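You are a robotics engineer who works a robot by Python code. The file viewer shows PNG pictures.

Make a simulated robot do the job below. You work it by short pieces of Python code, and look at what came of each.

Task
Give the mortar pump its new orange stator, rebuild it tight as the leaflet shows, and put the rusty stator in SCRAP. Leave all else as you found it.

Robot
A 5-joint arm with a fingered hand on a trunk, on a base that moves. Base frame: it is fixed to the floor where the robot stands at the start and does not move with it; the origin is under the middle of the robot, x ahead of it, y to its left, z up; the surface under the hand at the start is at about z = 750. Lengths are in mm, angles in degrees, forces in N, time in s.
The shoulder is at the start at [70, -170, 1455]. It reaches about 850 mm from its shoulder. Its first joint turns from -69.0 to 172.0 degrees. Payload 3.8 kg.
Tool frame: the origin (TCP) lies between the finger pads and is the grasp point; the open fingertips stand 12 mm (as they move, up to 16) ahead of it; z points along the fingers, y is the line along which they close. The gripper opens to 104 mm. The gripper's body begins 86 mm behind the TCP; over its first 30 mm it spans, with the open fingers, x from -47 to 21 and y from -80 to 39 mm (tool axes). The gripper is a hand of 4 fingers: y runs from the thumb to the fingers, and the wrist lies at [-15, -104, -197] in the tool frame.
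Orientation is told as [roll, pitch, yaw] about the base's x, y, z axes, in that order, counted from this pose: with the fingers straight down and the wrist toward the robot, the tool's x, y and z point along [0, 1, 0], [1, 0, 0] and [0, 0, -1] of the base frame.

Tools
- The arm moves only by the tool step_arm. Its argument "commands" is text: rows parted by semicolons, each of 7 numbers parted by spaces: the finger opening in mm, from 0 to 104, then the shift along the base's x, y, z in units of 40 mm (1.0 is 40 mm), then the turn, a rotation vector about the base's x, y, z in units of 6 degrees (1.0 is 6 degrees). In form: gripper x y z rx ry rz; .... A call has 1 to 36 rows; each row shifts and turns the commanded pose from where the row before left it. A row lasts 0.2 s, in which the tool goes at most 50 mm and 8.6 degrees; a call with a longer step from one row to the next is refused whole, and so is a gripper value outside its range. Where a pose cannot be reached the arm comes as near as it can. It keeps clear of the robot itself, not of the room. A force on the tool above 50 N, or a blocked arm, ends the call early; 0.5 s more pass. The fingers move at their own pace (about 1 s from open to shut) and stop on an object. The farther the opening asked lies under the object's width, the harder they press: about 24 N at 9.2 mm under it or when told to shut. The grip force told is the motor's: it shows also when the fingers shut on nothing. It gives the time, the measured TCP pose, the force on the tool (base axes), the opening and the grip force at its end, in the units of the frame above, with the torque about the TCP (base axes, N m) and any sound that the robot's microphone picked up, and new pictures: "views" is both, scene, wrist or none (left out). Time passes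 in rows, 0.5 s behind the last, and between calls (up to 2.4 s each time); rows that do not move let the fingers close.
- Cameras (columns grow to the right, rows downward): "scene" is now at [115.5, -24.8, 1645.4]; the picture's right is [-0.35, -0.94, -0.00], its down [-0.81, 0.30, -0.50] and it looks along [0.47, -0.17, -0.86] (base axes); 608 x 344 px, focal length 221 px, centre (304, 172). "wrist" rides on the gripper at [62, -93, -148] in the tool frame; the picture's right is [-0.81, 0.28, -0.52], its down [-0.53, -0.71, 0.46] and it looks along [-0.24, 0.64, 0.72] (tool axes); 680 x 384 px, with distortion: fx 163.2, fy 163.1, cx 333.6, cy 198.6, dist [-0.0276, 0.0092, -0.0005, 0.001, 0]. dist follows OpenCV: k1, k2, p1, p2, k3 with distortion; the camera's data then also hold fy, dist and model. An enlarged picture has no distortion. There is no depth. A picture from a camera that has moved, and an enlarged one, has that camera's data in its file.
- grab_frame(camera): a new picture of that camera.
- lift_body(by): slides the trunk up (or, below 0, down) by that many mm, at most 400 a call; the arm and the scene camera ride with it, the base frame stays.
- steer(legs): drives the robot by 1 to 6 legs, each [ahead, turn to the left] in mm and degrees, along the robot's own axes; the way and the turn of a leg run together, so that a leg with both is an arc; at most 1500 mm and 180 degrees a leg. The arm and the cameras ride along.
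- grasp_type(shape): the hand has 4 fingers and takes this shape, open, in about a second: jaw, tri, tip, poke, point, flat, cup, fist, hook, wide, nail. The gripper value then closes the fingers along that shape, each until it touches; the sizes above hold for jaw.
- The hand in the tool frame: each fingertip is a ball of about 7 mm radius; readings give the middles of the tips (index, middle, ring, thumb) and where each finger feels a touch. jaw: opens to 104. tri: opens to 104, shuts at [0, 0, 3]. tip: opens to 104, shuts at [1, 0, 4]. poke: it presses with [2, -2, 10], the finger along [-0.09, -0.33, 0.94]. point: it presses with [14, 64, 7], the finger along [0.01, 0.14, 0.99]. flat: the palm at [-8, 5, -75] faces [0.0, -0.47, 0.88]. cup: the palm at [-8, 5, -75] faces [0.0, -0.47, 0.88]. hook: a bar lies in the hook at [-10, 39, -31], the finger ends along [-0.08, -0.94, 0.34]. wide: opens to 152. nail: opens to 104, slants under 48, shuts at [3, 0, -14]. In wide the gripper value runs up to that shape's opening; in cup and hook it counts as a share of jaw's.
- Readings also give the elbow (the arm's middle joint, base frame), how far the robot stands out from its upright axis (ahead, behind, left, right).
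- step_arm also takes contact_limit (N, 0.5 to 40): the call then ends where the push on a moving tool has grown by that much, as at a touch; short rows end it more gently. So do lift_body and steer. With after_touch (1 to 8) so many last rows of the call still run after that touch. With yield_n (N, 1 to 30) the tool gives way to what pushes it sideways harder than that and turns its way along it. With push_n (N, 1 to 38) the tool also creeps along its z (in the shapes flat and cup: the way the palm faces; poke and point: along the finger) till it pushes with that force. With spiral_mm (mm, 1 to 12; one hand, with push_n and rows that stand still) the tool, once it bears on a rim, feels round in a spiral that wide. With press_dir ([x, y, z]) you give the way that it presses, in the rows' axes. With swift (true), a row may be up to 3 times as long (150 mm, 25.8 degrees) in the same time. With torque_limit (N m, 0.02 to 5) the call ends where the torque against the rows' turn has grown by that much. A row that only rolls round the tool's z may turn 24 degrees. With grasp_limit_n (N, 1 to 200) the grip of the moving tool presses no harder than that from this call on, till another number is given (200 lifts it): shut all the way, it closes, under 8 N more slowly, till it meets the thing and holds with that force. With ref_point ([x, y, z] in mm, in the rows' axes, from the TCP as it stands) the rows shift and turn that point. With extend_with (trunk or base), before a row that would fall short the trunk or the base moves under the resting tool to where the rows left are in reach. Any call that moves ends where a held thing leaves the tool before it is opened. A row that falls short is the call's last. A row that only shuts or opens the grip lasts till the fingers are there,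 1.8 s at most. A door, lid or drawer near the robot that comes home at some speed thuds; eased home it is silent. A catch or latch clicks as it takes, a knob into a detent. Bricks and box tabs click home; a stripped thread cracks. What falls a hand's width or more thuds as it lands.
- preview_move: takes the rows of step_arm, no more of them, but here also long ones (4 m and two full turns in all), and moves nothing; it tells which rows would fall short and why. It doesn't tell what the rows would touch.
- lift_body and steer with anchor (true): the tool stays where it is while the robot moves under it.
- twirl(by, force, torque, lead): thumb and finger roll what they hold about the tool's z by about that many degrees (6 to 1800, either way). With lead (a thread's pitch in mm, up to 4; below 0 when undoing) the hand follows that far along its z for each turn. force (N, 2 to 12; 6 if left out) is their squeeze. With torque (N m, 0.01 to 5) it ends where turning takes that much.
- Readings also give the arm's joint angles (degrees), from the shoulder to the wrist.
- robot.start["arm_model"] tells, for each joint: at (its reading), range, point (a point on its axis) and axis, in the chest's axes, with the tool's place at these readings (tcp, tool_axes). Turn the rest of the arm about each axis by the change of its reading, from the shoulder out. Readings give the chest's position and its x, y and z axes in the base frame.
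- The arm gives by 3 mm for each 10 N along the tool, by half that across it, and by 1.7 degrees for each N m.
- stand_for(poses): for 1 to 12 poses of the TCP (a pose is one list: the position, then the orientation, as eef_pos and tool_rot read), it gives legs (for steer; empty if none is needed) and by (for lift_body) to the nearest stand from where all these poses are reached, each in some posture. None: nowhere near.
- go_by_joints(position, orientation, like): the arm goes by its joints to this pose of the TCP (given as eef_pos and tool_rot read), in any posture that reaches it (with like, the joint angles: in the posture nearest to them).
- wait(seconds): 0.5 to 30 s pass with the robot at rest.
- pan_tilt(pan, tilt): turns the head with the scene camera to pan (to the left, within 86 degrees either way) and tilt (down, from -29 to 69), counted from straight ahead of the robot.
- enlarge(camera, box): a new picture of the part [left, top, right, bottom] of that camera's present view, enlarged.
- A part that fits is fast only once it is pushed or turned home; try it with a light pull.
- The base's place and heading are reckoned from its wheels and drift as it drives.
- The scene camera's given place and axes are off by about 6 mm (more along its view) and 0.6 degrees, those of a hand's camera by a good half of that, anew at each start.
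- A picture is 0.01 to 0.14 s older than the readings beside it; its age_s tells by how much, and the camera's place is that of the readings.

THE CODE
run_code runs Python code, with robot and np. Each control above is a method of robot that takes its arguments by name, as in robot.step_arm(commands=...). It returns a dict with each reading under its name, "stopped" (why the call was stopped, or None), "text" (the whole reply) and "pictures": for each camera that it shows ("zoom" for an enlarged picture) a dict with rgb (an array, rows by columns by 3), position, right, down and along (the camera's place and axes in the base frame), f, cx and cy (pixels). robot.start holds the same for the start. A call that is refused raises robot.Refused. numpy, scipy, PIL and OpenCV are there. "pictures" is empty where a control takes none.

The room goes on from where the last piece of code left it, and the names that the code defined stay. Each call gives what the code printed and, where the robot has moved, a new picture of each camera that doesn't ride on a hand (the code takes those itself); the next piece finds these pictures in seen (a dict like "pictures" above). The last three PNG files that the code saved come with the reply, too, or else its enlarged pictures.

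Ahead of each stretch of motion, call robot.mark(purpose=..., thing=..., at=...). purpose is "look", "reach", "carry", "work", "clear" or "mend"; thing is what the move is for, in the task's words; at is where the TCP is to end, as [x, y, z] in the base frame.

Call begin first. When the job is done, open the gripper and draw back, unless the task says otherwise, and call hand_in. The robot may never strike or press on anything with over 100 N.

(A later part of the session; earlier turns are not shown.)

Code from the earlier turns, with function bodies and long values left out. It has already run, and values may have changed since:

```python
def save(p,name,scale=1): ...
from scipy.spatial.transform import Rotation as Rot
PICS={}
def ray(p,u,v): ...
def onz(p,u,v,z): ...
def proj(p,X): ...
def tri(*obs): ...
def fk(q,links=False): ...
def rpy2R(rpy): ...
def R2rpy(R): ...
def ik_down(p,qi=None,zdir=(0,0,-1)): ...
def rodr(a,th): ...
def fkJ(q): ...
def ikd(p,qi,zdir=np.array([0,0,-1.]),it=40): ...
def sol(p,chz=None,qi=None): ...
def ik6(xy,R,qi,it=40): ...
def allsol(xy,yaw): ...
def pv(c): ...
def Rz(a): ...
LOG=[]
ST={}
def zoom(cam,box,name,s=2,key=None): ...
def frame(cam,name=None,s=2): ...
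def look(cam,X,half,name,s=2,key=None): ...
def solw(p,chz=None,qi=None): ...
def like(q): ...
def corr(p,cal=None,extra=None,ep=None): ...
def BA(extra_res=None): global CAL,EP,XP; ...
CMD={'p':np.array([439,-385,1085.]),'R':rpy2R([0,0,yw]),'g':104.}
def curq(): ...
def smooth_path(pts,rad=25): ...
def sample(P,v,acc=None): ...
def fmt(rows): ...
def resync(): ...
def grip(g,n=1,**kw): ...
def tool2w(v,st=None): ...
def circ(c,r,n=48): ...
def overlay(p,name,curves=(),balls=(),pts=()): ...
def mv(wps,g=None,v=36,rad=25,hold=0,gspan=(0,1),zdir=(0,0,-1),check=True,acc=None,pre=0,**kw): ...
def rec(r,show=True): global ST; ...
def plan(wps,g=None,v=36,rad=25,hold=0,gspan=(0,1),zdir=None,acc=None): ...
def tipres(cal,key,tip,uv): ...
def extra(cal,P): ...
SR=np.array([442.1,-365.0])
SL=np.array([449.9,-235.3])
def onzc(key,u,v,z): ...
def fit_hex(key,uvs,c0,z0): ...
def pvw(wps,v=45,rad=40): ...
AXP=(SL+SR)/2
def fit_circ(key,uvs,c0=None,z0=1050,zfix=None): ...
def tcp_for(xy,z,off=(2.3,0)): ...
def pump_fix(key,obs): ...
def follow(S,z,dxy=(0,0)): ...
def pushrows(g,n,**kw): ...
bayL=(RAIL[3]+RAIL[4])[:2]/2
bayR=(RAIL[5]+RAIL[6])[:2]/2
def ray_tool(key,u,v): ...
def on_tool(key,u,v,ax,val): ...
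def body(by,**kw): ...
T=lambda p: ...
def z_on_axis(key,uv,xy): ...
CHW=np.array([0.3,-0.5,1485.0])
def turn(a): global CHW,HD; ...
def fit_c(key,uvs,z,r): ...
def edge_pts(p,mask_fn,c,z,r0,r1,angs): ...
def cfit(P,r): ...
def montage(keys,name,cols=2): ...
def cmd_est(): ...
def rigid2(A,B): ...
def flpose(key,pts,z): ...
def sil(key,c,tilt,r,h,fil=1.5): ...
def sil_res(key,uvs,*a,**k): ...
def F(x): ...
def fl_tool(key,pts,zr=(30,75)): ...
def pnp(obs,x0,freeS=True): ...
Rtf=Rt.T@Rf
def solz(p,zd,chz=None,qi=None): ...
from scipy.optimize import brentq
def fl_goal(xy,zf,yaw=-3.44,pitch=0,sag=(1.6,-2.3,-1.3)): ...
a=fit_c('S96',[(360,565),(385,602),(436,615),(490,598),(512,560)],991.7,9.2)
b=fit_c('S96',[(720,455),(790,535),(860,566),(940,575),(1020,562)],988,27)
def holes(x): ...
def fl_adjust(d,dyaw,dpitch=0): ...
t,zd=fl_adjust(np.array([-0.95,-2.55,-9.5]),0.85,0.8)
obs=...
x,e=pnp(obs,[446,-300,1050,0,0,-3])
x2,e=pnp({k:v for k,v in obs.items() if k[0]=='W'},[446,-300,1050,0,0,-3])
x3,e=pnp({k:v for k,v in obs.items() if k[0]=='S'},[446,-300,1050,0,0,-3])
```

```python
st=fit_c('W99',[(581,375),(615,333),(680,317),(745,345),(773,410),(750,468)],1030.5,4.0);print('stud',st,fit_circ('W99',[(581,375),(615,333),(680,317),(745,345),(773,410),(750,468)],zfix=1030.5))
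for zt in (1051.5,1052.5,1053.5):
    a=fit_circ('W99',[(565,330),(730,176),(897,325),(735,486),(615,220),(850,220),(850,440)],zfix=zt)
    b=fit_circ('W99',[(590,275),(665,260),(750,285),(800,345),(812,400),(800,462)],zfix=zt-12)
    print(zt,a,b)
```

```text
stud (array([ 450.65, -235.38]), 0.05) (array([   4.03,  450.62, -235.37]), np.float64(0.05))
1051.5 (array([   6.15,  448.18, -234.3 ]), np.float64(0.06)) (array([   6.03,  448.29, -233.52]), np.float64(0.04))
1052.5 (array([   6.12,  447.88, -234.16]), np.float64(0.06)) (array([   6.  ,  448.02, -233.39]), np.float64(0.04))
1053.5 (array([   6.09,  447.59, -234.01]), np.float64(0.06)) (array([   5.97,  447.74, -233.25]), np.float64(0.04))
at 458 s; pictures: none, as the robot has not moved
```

```python
t,zd=fl_adjust(np.array([2.3,-1.7,-2.0]),-0.1,0);print(t,zd,CMD['p'])
r=mv([t],v=3,acc=3,zdir=zd,hold=1)
p=look('wrist',[449.9,-235.3,1042],22,'a.png',2,'W100')
p=look('scene',[448,-255,1020],70,'b.png',2,'S100')
```

```text
roll change -0.05
[ 444.43 -303.5  1089.65] [-0.07 -0.   -1.  ] [ 442.13 -301.84 1091.65]
pos [443.8, -302.5, 1087.6] rot [-1.5, 3.6, -24.1] F [0.0, 0.1, -15.4] M [-0.09, -0.17, 0.01] w 36.1 g 24.3 chz 1461.4   {'touch': [[8.3, 25.5, 3.9], [-6.9, 22.3, 4.2], None, [0.9, -23.5, 2.8]]}
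   rows 3 err [-0.63  1.   -2.05] [ 0.21  0.16 -0.25]
at 459 s; pictures: scene, a.png, b.png
```

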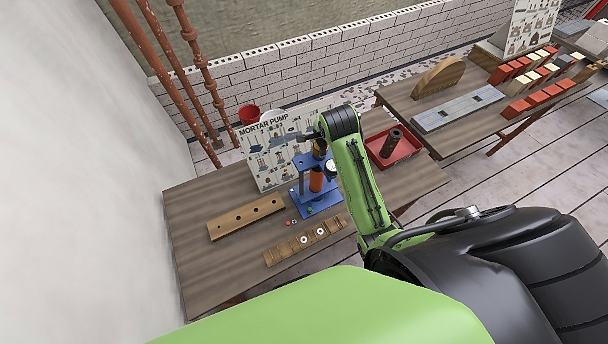

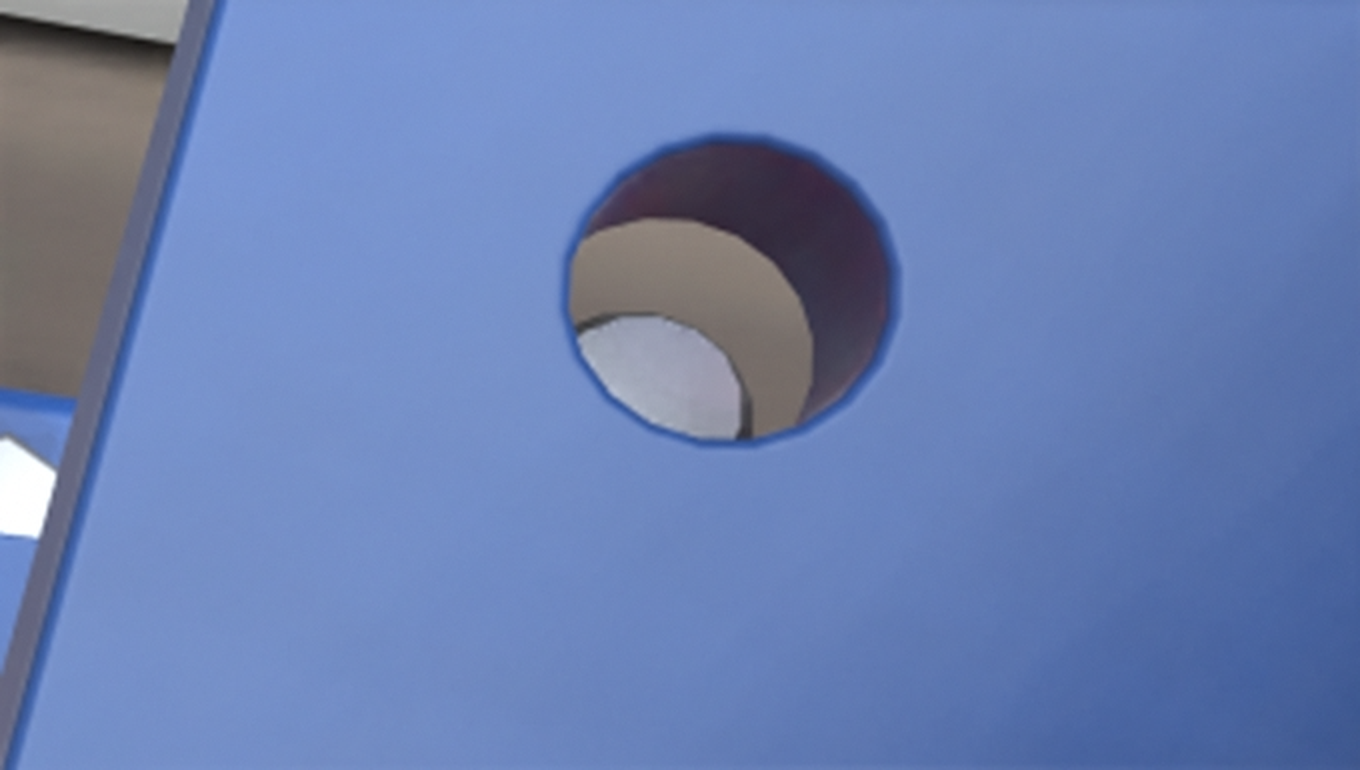

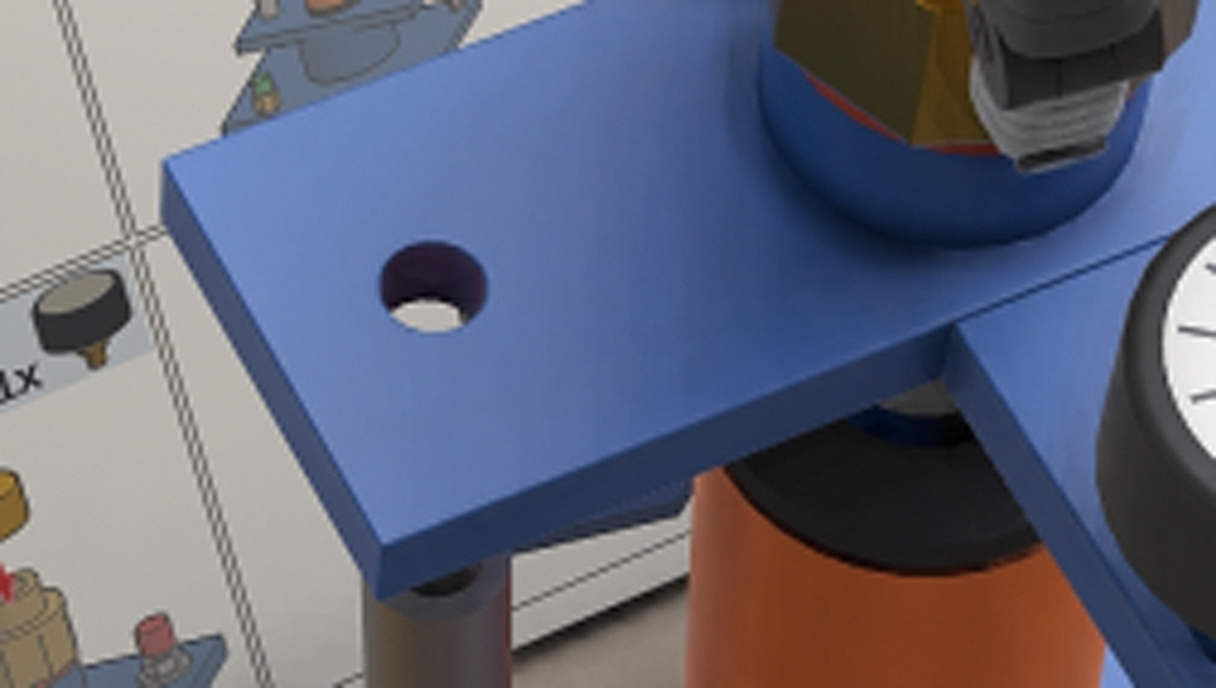

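```python
st=fit_c('W100',[(580,335),(640,315),(690,328),(728,360),(742,405),(737,436)],1030.5,4.03);print('stud',st)
for zt in (1049.5,1050.5,1051.5):
    b=fit_circ('W100',[(590,234),(665,218),(750,243),(800,303),(814,358),(800,420)],zfix=zt-12)
    print(zt,b,b[0][1:]-st[0])
print(PICS['W99']['position'],PICS['W100']['position'])
obs={'S100':{'farL':(164,161),'nearL':(384,546),'holeL':(434,287),'nearLb':(379,601),'tabL':(957,324),'tabLb':(943,374)}}
print(pnp(obs,[446,-300,1050,0,0,-3]))
```

```text
stud (array([ 450.34, -234.49]), 0.03)
1049.5 (array([   6.  ,  450.54, -234.01]), np.float64(0.04)) [0.2  0.48]
1050.5 (array([   5.97,  450.27, -233.88]), np.float64(0.04)) [-0.07  0.61]
1051.5 (array([   5.94,  449.99, -233.74]), np.float64(0.04)) [-0.35  0.75]
[ 392.3 -208.5 1241.8] [ 394.8 -208.9 1239.3]
(array([ 444.2 , -299.45, 1050.47,    2.95,   -0.51,   -3.37,    0.  ,   -0.  ,    0.  ]), np.float64(0.5597984033748278))
at 459 s; pictures: none, as the robot has not moved
```

```python
robot.mark(purpose='carry',thing='flange',at=[444,-302.5,1042])
r=body(-49,contact_limit=7)
print(ST['fingertips'])
p=look('wrist',[446,-285,1010],130,'a.png',2,'W101')
p=look('scene',[448,-280,1005],110,'b.png',2,'S101')
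```

```text
pos [444.1, -302.9, 1046.8] rot [-1.6, 3.6, -24.1] F [0.1, 2.0, -13.5] M [-0.09, -0.2, 0.01] w 36.0 g 23.3 chz 1416.8 STOP: the force on the tool changed by as much as was asked; the commanded pose is now the measured one {'touch': [[8.2, 23.4, 4.4], [-7.4, 23.0, 5.1], None, [1.5, -24.0, 3.2]]}
   chest model 1423.2 travel [-871.0, 69.0] err [-0.33  0.6  -2.05]
[[9.8, 28.8, 3.8], [-9.2, 27.7, 3.7], [-25.6, -3.2, -66.2], [0.8, -28.1, 3.3]]
at 462 s; pictures: scene, a.png, b.png
```

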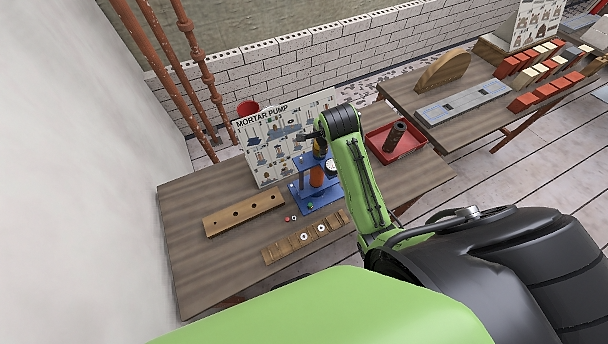

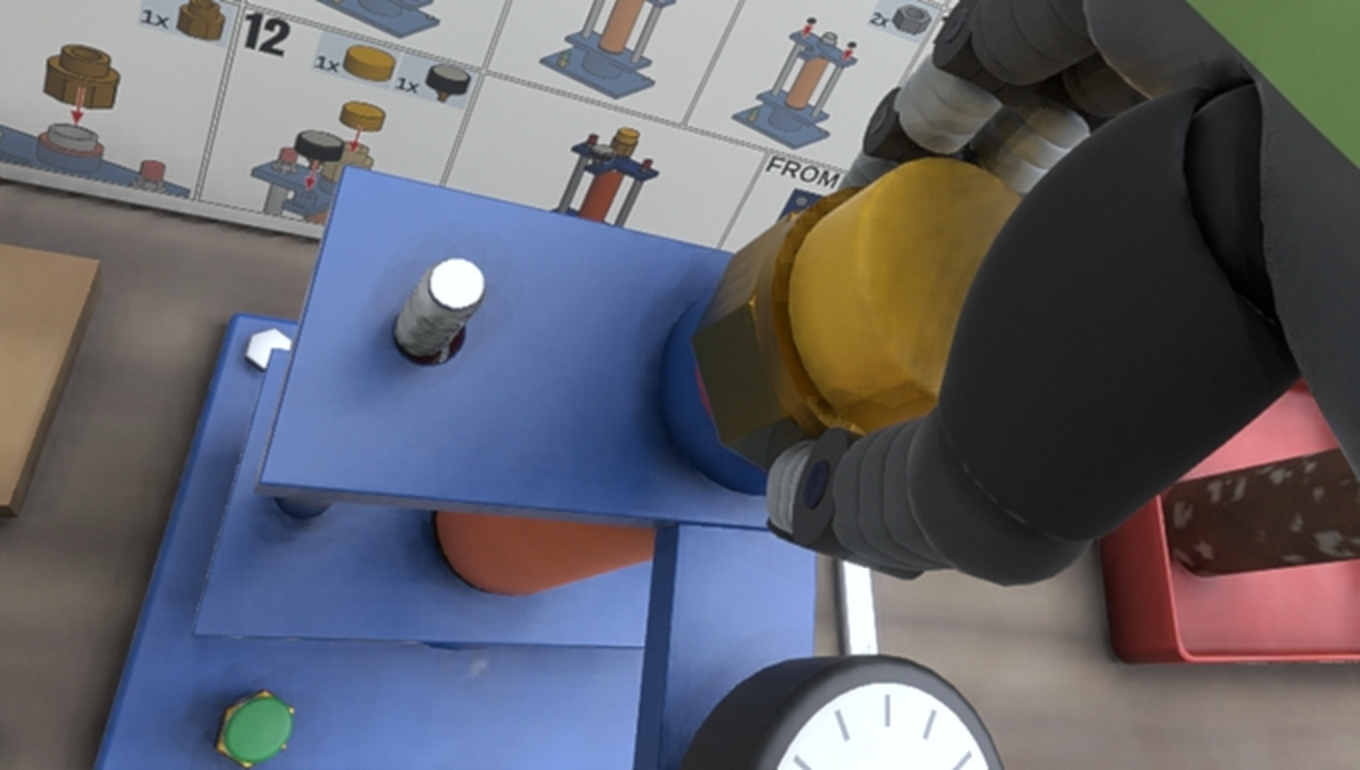

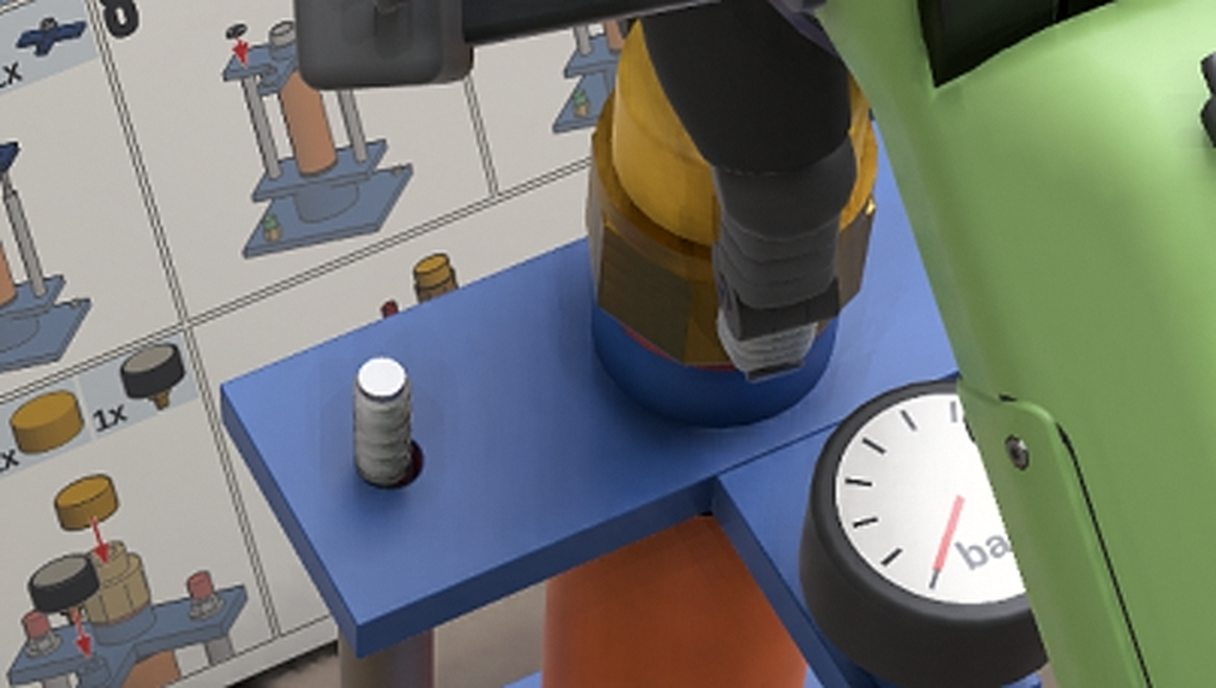

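```python
resync();CHW[2]=ST['chest position'][2]+2.3
r=body(-7.5,contact_limit=18)
print(ST['fingertips'])
p=look('wrist',[446,-285,1010],130,'a.png',2,'W102')
p=look('scene',[448,-280,1005],110,'b.png',2,'S102')
```

```text
pos [443.8, -302.5, 1045.5] rot [-1.6, 3.2, -23.9] F [0.0, 0.5, 0.9] M [-0.01, -0.11, 0.01] w 36.4 g 23.9 chz 1414.5   {'touch': [[7.9, 23.3, 4.5], [-7.3, 22.5, 3.6], None, [1.3, -24.2, 3.1]]}
   chest model 1411.6 travel [-864.0, 76.0] err [-0.3  0.4  6.2]
[[9.5, 27.6, 3.9], [-9.2, 27.2, 2.4], [-25.6, -3.2, -66.2], [0.8, -28.1, 3.3]]
at 463 s; pictures: scene, a.png, b.png
```

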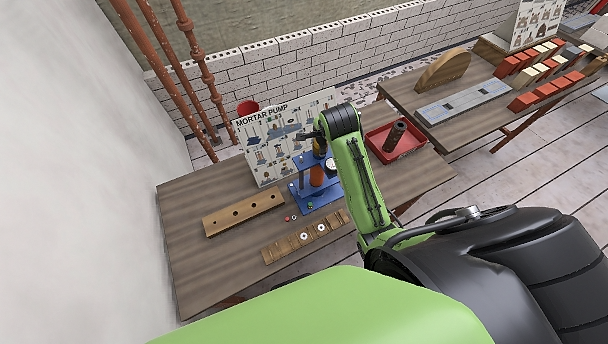

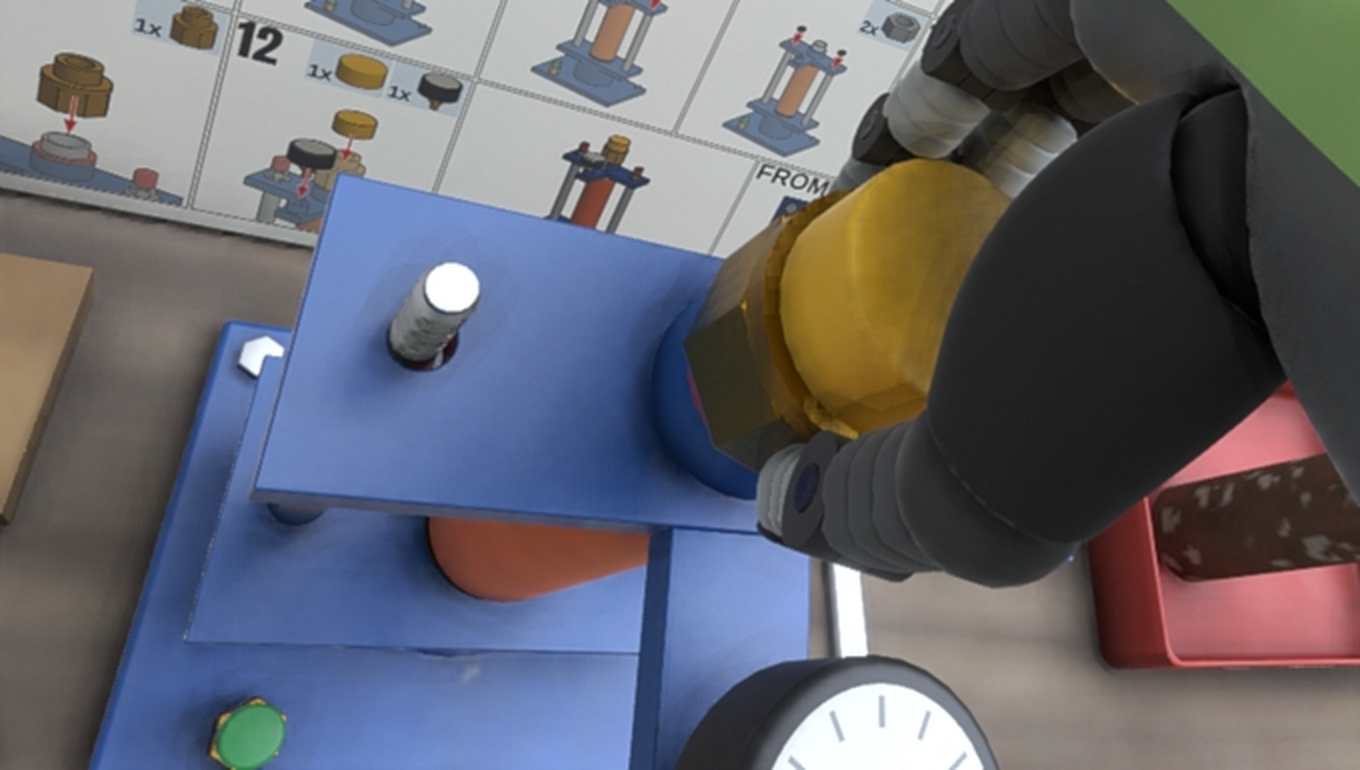

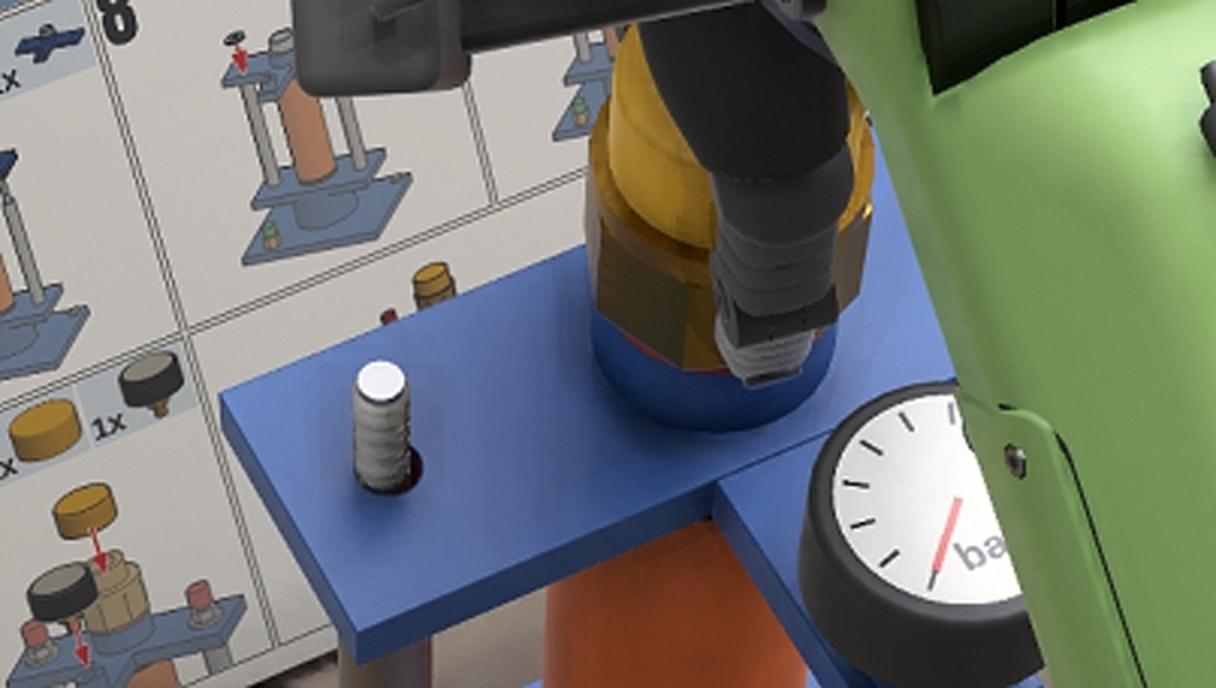

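```python
obs={'W102':{'farL':(338,173),'nearL':(256,487),'holeL':(424,336),'tabL':(672,528),'nearLb':(249,499),'nearR':(1074,559)},
     'S102':{'farL':(220,393),'nearL':(358,630),'holeL':(390,467),'hub':(959,498),'nearLb':(356,665),'tabL':(718,483),'tabLb':(714,517)}}
x,e=pnp(obs,[446,-300,1005,0,0,-3]);print(x,e)
x2,e=pnp({k:v for k,v in obs.items() if k[0]=='W'},[446,-300,1005,0,0,-3]);print(x2,e)
x3,e=pnp({k:v for k,v in obs.items() if k[0]=='S'},[446,-300,1005,0,0,-3]);print(x3,e)
print('stud top W',onzc('W102',452,287,1030.5),'S',onzc('S102',381,381,1030.5))
print('W38 stud',onzc('W38',430,320,1030.5), 'hole',onzc('W38',396,371,1003.7))
print('hole W',onzc('W102',424,336,1003.7),'S',onzc('S102',390,467,1003.7))
```

```text
[ 445.05 -300.82 1005.07    0.17   -0.14   -3.33   -0.24   -0.05    0.65] 0.6347658951267899
[ 445.15 -300.83 1004.95    0.03   -0.18   -3.26    0.      0.      0.  ] 0.7054534190192588
[ 442.83 -300.12 1008.35    0.04    0.32   -3.9    -0.      0.     -0.  ] 0.3451282793222208
stud top W [ 450.17 -235.09 1030.5 ] S [ 450.72 -235.45 1030.5 ]
W38 stud [ 451.64 -235.68 1030.5 ] hole [ 451.05 -235.6  1003.7 ]
hole W [ 449.63 -236.09 1003.7 ] S [ 450.02 -236.61 1003.7 ]
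at 463 s; pictures: none, as the robot has not moved
```

```python
robot.mark(purpose='clear',thing='flange',at=[444,-302.5,1117])
r=grip(51,1)
up=ST['trunk travel left (down, up)'][1]-3
r=body(up)
CHW[2]=1485.0
resync();c=cmd_est();print(c,CMD['p']);CMD['p']=c
print(robot.preview_move(commands='51 0 0 0 0 0 0')['text'])
p=look('wrist',[446,-290,1010],150,'a.png',2,'W103')
p=look('scene',[330,-195,760],130,'b.png',2,'S103')
```

```text
pos [444.3, -304.4, 1044.9] rot [-1.7, 3.3, -23.9] F [-0.4, -0.7, 0.0] M [-0.02, -0.02, 0.01] w 50.9 g 0.0 chz 1414.4   {'mean force': [0.34, 0.63, -1.55]}
   tips [[9.4, 31.4, 3.3], [-9.0, 32.5, 4.5], [-24.8, -7.5, -54.5], [-0.3, -34.1, 2.3]]
pos [444.2, -305.3, 1114.3] rot [-1.7, 3.2, -23.9] F [0.2, 0.2, 0.3] M [-0.01, 0.01, 0.02] w 50.8 g 0.1 chz 1484.4   
   chest model 1481.6 travel [-937.0, 3.0] err [ 0.1 -2.4  5. ]
[ 444.79 -304.71 1115.14] [ 444.2 -305.3 1114.3]
every row is in reach
fingertips at the last pose, as now bent (base frame): [[477.0, -309.0, 1109.0], [471.0, -326.0, 1110.0], [431.0, -324.0, 1171.0], [414.0, -291.0, 1114.0]]
at 467 s; pictures: scene, a.png, b.png
```

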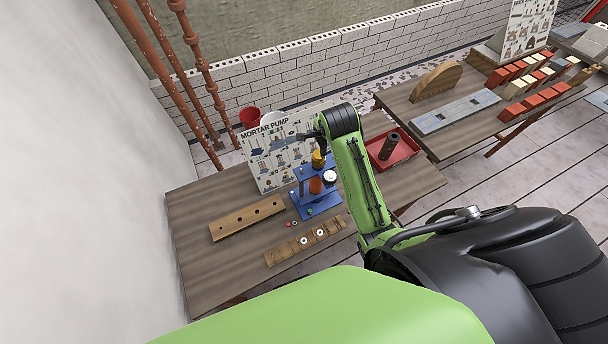

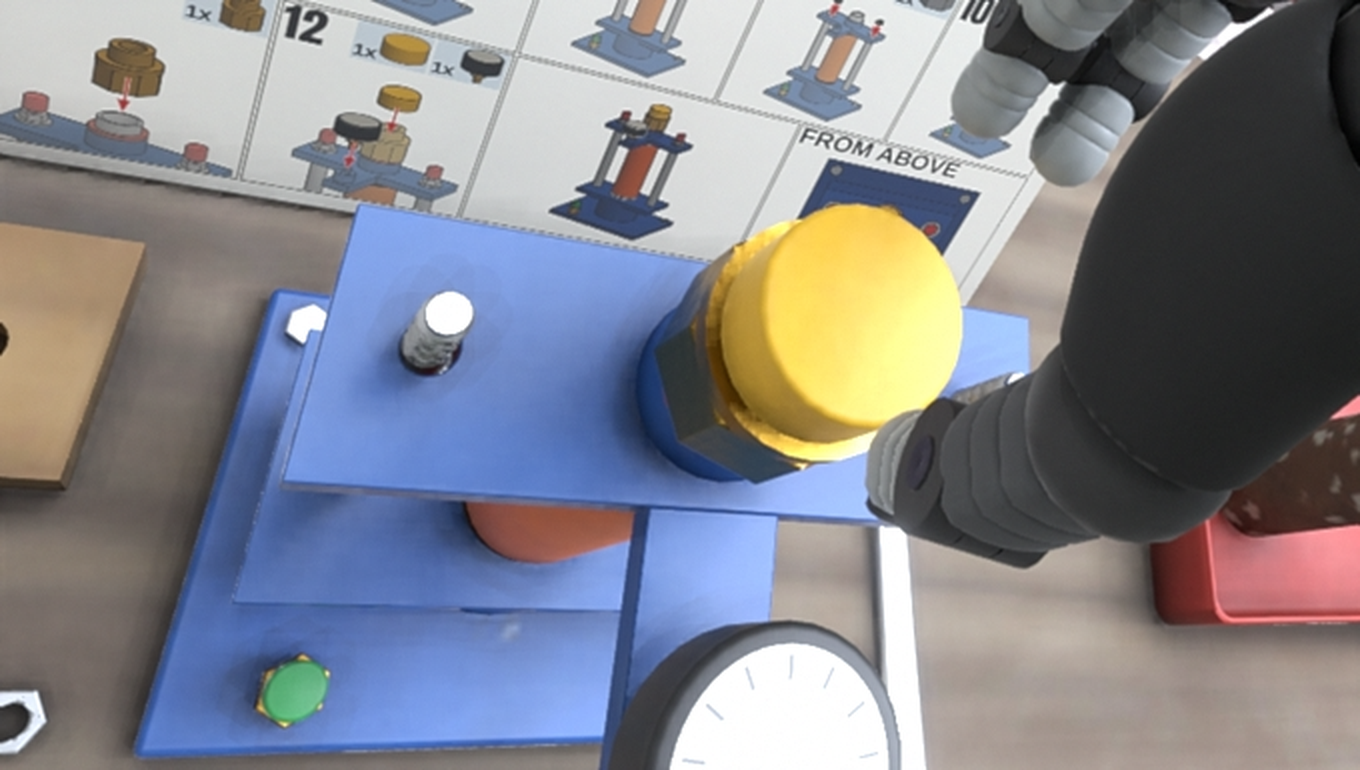

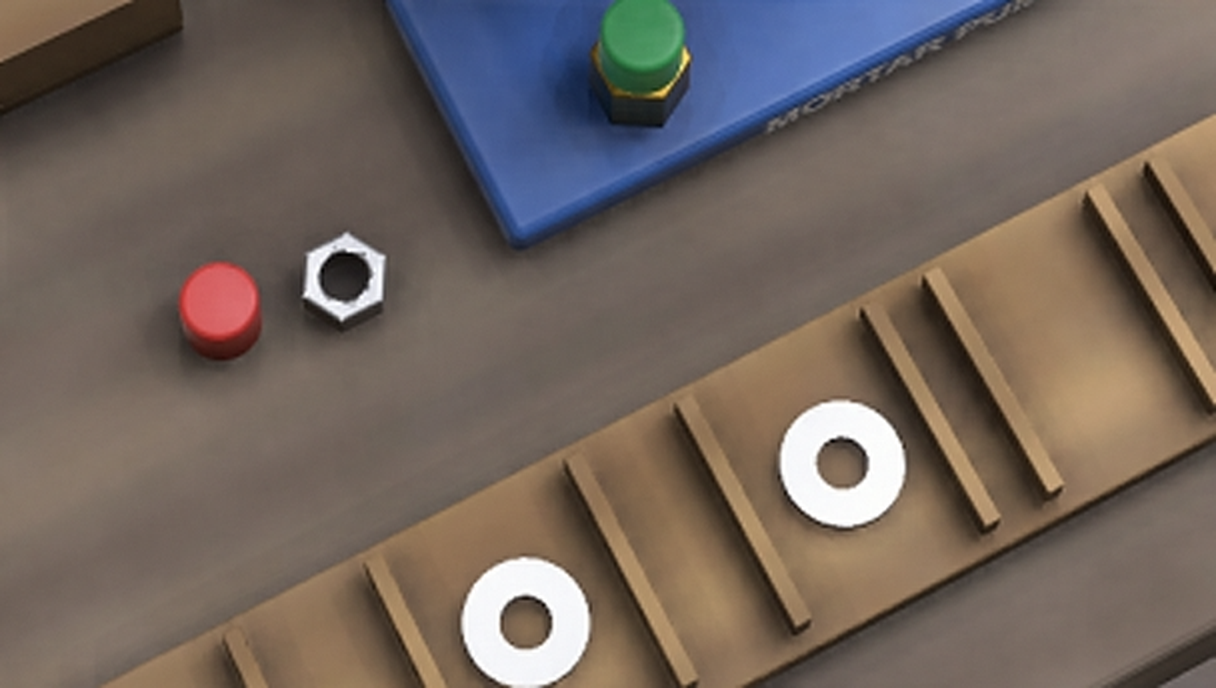

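```python
x,e=pnp({'W103':{'farL':(357,204),'nearL':(284,480),'holeL':(431,347),'tabL':(649,508),'tabR':(778,515),'farR':(1028,319)}},[446,-300,1005,0,0,-3]);print(x,e)
for uv in ((654,349),(678,439),(755,484)):
    d=onzc('W103',*uv,1026)[:2]-x[:2];print(np.linalg.norm(d).round(1),np.degrees(np.arctan2(d[1],d[0])).round(1)%360)
wL=onzc('S103',526,622,761.3);wR=onzc('S103',842,463,761.3);nL=onzc('S103',345,275,758.3);cL=onzc('S103',219,301,765.3);print(wL,wR,nL,cL,bayL,bayR,'green',onzc('S103',641,32,793.9)-XP['green'])
print('W76 washer',fit_c('W76',[(294,255),(385,168),(410,370),(340,352),(470,205)],761.3,13))
robot.mark(purpose='reach',thing='left washer',at=[298,-162,752])
r=rec(robot.grasp_type(shape='nail'));CMD['g']=104
t=tcp_for(wL[:2],775);print(t)
W=[[425,-235,1112],[368,-195,1040],[356,-190,980],[354,-190,830],[t[0],t[1],800],t]
rows,poses=plan(W,36,34,30,0,(0,0.6),(0,0,-1),None);print(len(rows),robot.preview_move(commands=fmt(rows))['text'])
```

```text
[ 445.02 -300.49 1004.19    0.42   -0.3    -3.35    0.      0.      0.  ] 0.5235611880826925
24.7 85.3
24.1 131.4
24.5 177.6
[ 294.79 -157.06  761.3 ] [ 290.11 -230.48  761.3 ] [ 377.9  -160.22  758.3 ] [ 384.21 -133.53  765.3 ] [ 297.41 -159.13] [ 293.85 -231.27] green [-0.29  0.47 -0.03]
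W76 washer (array([ 299.52, -157.95]), 0.33)
pos [442.9, -303.6, 1115.6] rot [-1.7, 3.2, -23.9] F [-0.6, 1.4, 0.3] M [0.01, -0.01, 0.01] w 103.5 g 0.1 chz 1484.4   
[ 294.59 -159.35  775.  ]
16 would fall short: row 14 (row 14: the arm would meet the robot's body; short by 4.0 mm and 0.0 degrees; another posture of the arm reaches the last pose; with extend_with the robot looks for a place from which the rows are in reach)
fingertips at the last pose, as now bent (base frame): [[352.0, -164.0, 773.0], [289.0, -167.0, 818.0], [285.0, -183.0, 830.0], [235.0, -153.0, 773.0]]
at 468 s; pictures: scene
```

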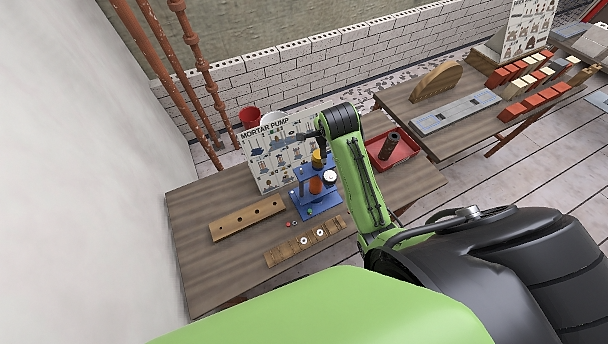

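```python
t=tcp_for([298,-158.3],768);print(t)
W=[[425,-235,1112],[368,-195,1040],[356,-190,980],[354,-190,830],[t[0]+8,t[1]-3,785],t]
rows,poses=plan(W,36,32,25,0,(0,0.6),(0,0,-1),None);print(len(rows),robot.preview_move(commands=fmt(rows))['text'])
r=mv(W,g=36,v=32,rad=25,gspan=(0,0.6))
print(ST['fingertips'])
p=look('wrist',[298,-158,765],50,'a.png',2,'W104')
```

```text
[ 297.79 -160.59  768.  ]
17 every row is in reach
fingertips at the last pose, as now bent (base frame): [[355.0, -165.0, 766.0], [293.0, -169.0, 811.0], [288.0, -184.0, 823.0], [239.0, -155.0, 766.0]]
pos [296.5, -159.6, 768.2] rot [0.1, 0.2, -5.1] F [-0.7, -0.3, 0.6] M [-0.02, 0.0, -0.01] w 36.5 g 0.1 chz 1484.4   
   rows 17 err [-1.29  0.99  0.2 ] [0.1  0.2  0.04]
[[1.7, 24.4, -14.2], [-9.0, -3.6, -46.7], [-24.8, -7.5, -54.5], [1.1, -26.5, -15.2]]
at 472 s; pictures: scene, a.png
```

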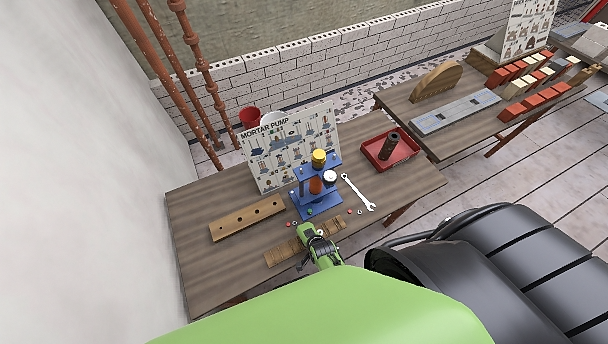

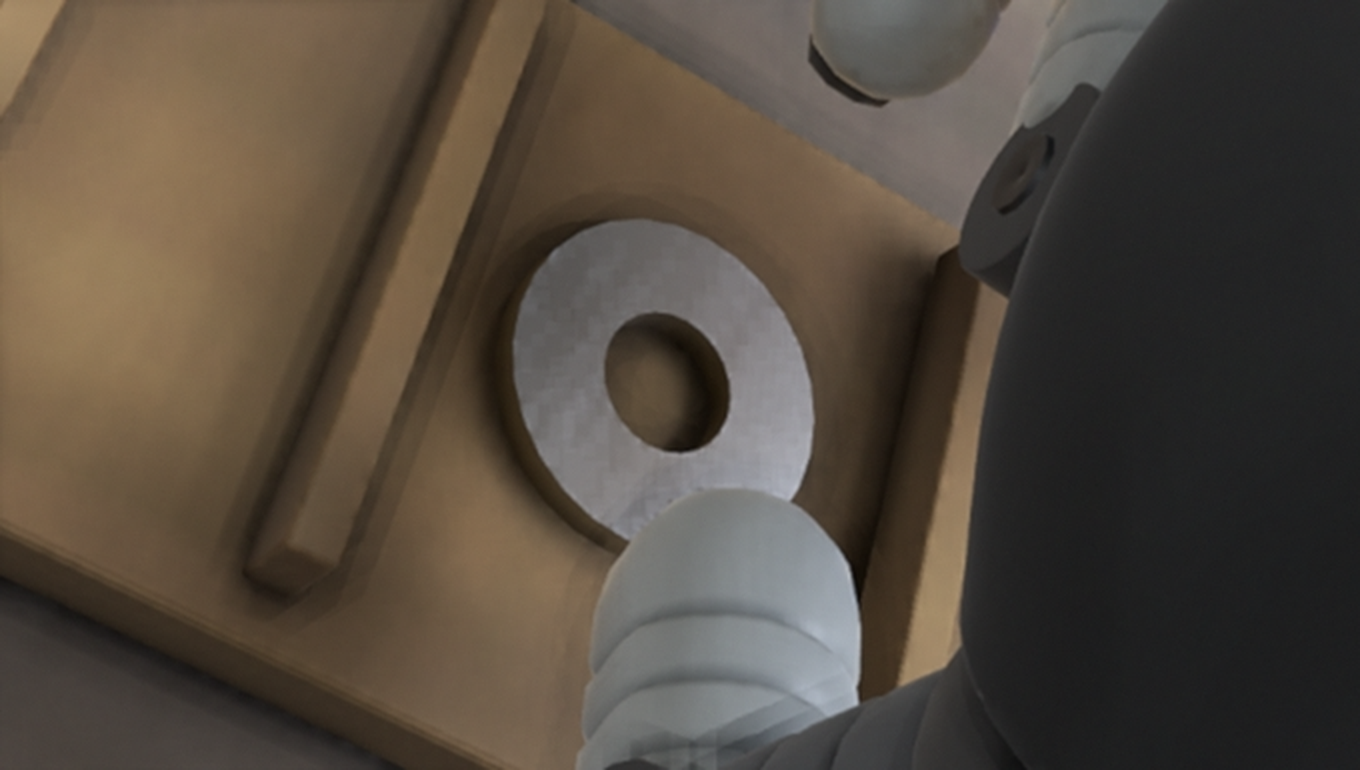

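```python
U=[(513,345),(550,255),(635,219),(740,262),(813,410),(560,485),(797,490)]
for z in (759,761,763): print(z,fit_circ('W104',U,zfix=z))
R=rpy2R(ST['tool_rot']);c=fit_circ('W104',U,zfix=761)[0][1:];print(R.T@(np.r_[c,761]-ST['eef_pos']))
for l in LOG:
    if 150<l['time_s']<276 and l.get('shape')=='nail' and (l['width']>12): print(l['time_s'],l['eef_pos'],l['wrist_force'],l['width'],l['grip_force'],l['fingertips'][0],l['fingertips'][3],(l['stopped'] or '')[:20])
```

```text
759 (array([  13.34,  299.05, -159.38]), np.float64(0.03))
761 (array([  13.17,  297.91, -158.48]), np.float64(0.03))
763 (array([  13.  ,  296.77, -157.58]), np.float64(0.03))
[1.23 1.33 7.2 ]
150.4 [379.8, -165.5, 743.1] [0.3, -0.2, 1.5] 12.1 9.3 [3.8, 12.2, -14.1] [2.8, -14.7, -14.9] stopped in row 6: th
152.1 [379.7, -165.7, 742.8] [-1.2, 0.3, 0.6] 26.5 0.1 [2.4, 19.2, -14.2] [2.0, -19.8, -15.1] 
155.0 [450.2, -239.0, 1003.2] [0.0, 0.7, 0.0] 34.7 0.0 [2.0, 26.0, -14.4] [2.0, -25.1, -15.2] 
156.8 [449.4, -239.2, 996.7] [-0.2, 0.2, 2.0] 35.1 0.1 [1.9, 24.0, -14.0] [0.7, -26.4, -15.1] stopped in row 6: th
157.5 [449.4, -238.6, 998.3] [0.6, 0.0, 3.2] 35.2 0.1 [2.1, 24.8, -13.5] [0.7, -26.4, -15.1] 
159.4 [449.4, -238.4, 997.8] [0.2, -0.5, 2.4] 19.6 5.2 [2.6, 15.9, -14.9] [3.0, -19.1, -15.4] 
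161.5 [450.3, -239.5, 1033.8] [-0.2, -0.1, -0.4] 19.2 5.0 [2.9, 17.1, -14.0] [1.7, -18.5, -14.4] 
164.3 [297.9, -162.5, 758.4] [-0.1, -0.7, -0.1] 19.2 5.3 [3.1, 16.7, -14.3] [1.7, -18.5, -14.4] 
165.8 [298.1, -163.5, 751.5] [0.4, -0.7, 0.3] 19.8 4.8 [3.1, 16.7, -14.3] [1.7, -18.5, -14.4] stopped in row 5: th
167.3 [298.0, -163.4, 751.3] [-0.3, 1.0, -0.9] 35.6 0.0 [1.7, 24.3, -14.2] [1.8, -24.9, -15.0] 
170.8 [440.4, -367.0, 1023.7] [-0.1, 0.6, -0.1] 30.6 0.0 [2.2, 22.4, -13.5] [0.9, -22.8, -13.9] 
172.3 [440.6, -367.7, 1001.1] [0.5, 0.0, -0.2] 30.6 0.0 [2.2, 22.4, -13.5] [0.9, -22.8, -13.9] 
199.0 [440.6, -368.1, 1000.9] [0.3, -0.4, 0.0] 19.5 0.1 [8.2, 18.1, -13.2] [-2.2, -16.9, -15.4] 
199.5 [441.2, -366.9, 1002.8] [-0.6, 0.7, 0.3] 21.6 0.1 [1.6, 18.5, -12.3] [2.4, -18.5, -14.6] 
225.9 [441.0, -367.2, 1002.7] [0.8, 0.1, -0.1] 19.9 0.2 [8.8, 17.1, -12.8] [-3.2, -16.5, -13.9] 
226.6 [440.5, -366.9, 1003.5] [0.1, -1.0, -0.5] 22.4 0.1 [1.7, 18.6, -13.9] [2.0, -18.5, -15.1] 
247.1 [440.2, -366.8, 1003.8] [0.9, -0.3, -1.0] 22.0 0.1 [2.9, 18.9, -14.7] [3.7, -18.2, -15.7] 
248.6 [440.3, -366.7, 1003.7] [0.1, -1.6, -0.1] 12.2 8.3 [3.6, 12.2, -14.0] [1.6, -14.8, -14.1] 
258.4 [281.9, -428.6, 743.9] [0.4, 0.5, 0.3] 31.3 0.1 [1.1, 23.1, -14.1] [2.0, -22.0, -14.6] 
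261.6 [441.9, -367.4, 1003.3] [0.1, -0.3, -0.1] 35.1 0.1 [1.7, 23.3, -14.8] [2.0, -26.1, -15.1] 
263.4 [442.4, -368.6, 997.4] [-0.7, -0.1, 2.3] 35.3 0.0 [1.7, 23.3, -14.8] [2.0, -26.1, -15.1] stopped in row 6: th
264.2 [442.4, -368.5, 997.5] [-0.4, 0.3, 2.4] 35.3 0.2 [2.2, 24.3, -14.0] [2.0, -26.1, -15.1] 
266.7 [442.4, -367.7, 997.9] [0.0, -2.4, 4.2] 17.2 4.5 [2.8, 16.5, -12.8] [2.8, -19.6, -14.7] 
268.8 [441.7, -367.6, 1036.4] [0.5, -2.0, -0.8] 17.2 5.0 [2.8, 16.5, -12.8] [2.0, -18.9, -14.9] 
272.1 [294.5, -234.3, 759.9] [0.1, -0.2, 0.1] 17.2 5.4 [2.8, 16.5, -12.8] [2.0, -18.9, -14.9] 
273.8 [294.2, -234.4, 751.4] [0.1, 0.3, 1.1] 17.6 4.6 [2.8, 16.5, -12.8] [2.0, -18.9, -14.9] stopped in row 6: th
275.3 [294.4, -234.6, 751.2] [0.0, 0.1, -0.8] 35.5 0.2 [2.2, 25.1, -14.1] [1.8, -25.5, -14.9]
at 472 s; pictures: none, as the robot has not moved
```

```python
def pick_flat(dxy,z,g,lim,lift=16):
    p0=CMD['p'].copy();t=p0+[dxy[0],dxy[1],0]
    r=mv([[t[0],t[1],z+7],[t[0],t[1],z-2]],v=5,acc=5,rad=2,contact_limit=2.5)
    r=pushrows(g,2,push_n=3)
    r=pushrows(0,4,push_n=3,grasp_limit_n=lim)
    CMD['p'][2]=ST['eef_pos'][2]-0.6
    return r
robot.mark(purpose='reach',thing='left washer',at=[298,-160.3,751.3])
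pick_flat((1.3,-0.7),751.3,36,5)
p=look('wrist',[298,-158,762],50,'a.png',2,'W105')
```

```text
pos [300.0, -161.1, 751.1] rot [0.0, 0.2, -5.1] F [0.4, 0.4, 1.4] M [-0.04, -0.04, -0.01] w 36.5 g 0.1 chz 1484.4 STOP: stopped in row 4: the force on the tool changed by as much as was asked; the commanded pose now lies on the row's line, as far along as the tool got {'touch': [[5.5, 20.8, -6.8], None, None, None]}
pos [299.8, -161.0, 751.3] rot [0.1, -0.1, -5.2] F [-0.7, 1.1, 2.6] M [0.02, -0.06, 0.06] w 36.2 g 0.1 chz 1484.4   {'mean force': [-0.39, 0.59, 2.54], 'touch': [[4.7, 20.6, -7.7], None, None, None]}
   tips [[1.7, 24.4, -14.2], [-9.0, -3.6, -46.7], [-24.8, -7.5, -54.5], [1.1, -26.5, -15.2]]
pos [298.8, -162.7, 751.1] rot [0.1, 0.0, -5.2] F [-0.4, 0.7, 3.4] M [0.02, -0.01, -0.02] w 19.2 g 5.1 chz 1484.4   {'mean force': [-0.66, 0.13, 3.42], 'touch': [[2.8, 11.1, -9.0], None, None, [1.5, -12.6, -7.5]]}
   tips [[3.0, 16.2, -12.7], [-9.3, -3.8, -54.3], [-24.9, -7.1, -61.7], [2.5, -19.2, -15.1]]
at 476 s; pictures: scene, a.png
```

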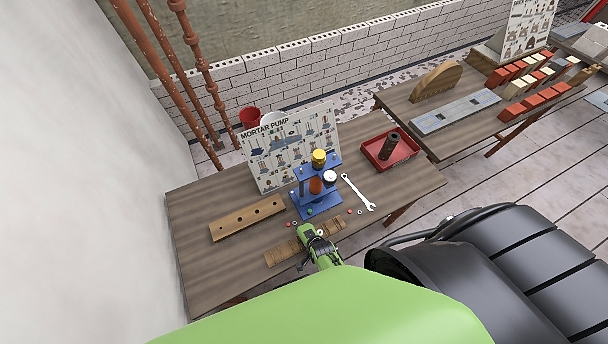

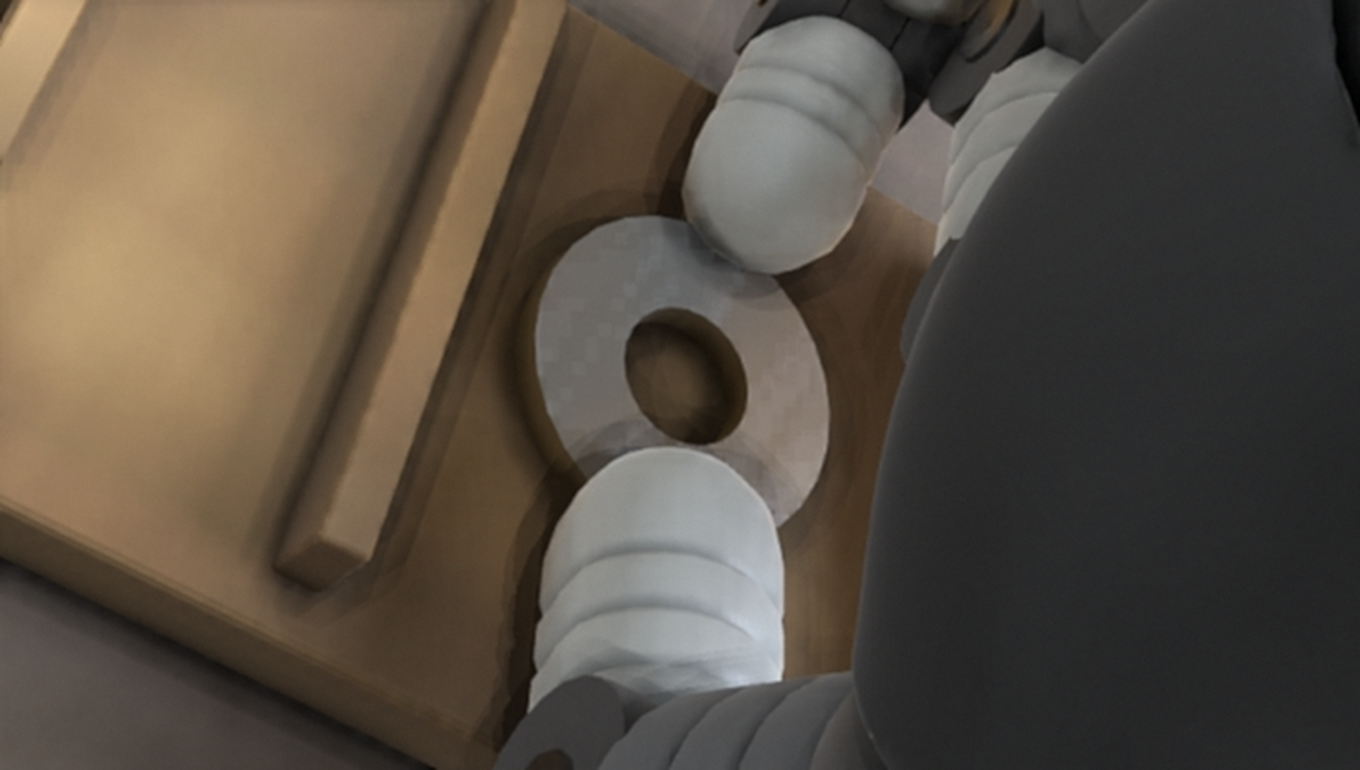

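```python
robot.mark(purpose='carry',thing='left washer',at=[449.6,-238.6,997.5])
p0=CMD['p'].copy()
t=tcp_for(SL[:2],1028.5,off=(3,-1));print(t)
W=[p0+[0,0,20],[p0[0]+10,p0[1]-4,787],[354,-190,830],[354,-190,1000],[400,-212,1044],[t[0],t[1],1044],t]
r=mv(W,v=30,rad=20,acc=8)
print(ST['fingertips'])
p=look('wrist',[449.9,-235.3,1034],30,'a.png',2,'W106')
p=look('scene',[449.9,-235.3,1030],45,'b.png',2,'S106')
```

```text
[ 450.34 -238.43 1028.5 ]
pos [449.5, -238.1, 1027.7] rot [0.2, 0.3, -10.4] F [-0.6, 0.1, -1.2] M [-0.01, -0.02, 0.01] w 18.3 g 5.4 chz 1484.4   {'touch': [[-1.1, 11.2, -7.8], None, None, [-0.7, -13.2, -7.6]]}
   rows 17 err [-0.84  0.33 -0.8 ] [ 0.2   0.3  -0.05]
[[3.0, 16.2, -12.7], [-8.5, -3.4, -56.8], [-25.2, -5.3, -64.2], [2.7, -18.6, -13.8]]
at 480 s; pictures: scene, a.png, b.png
```

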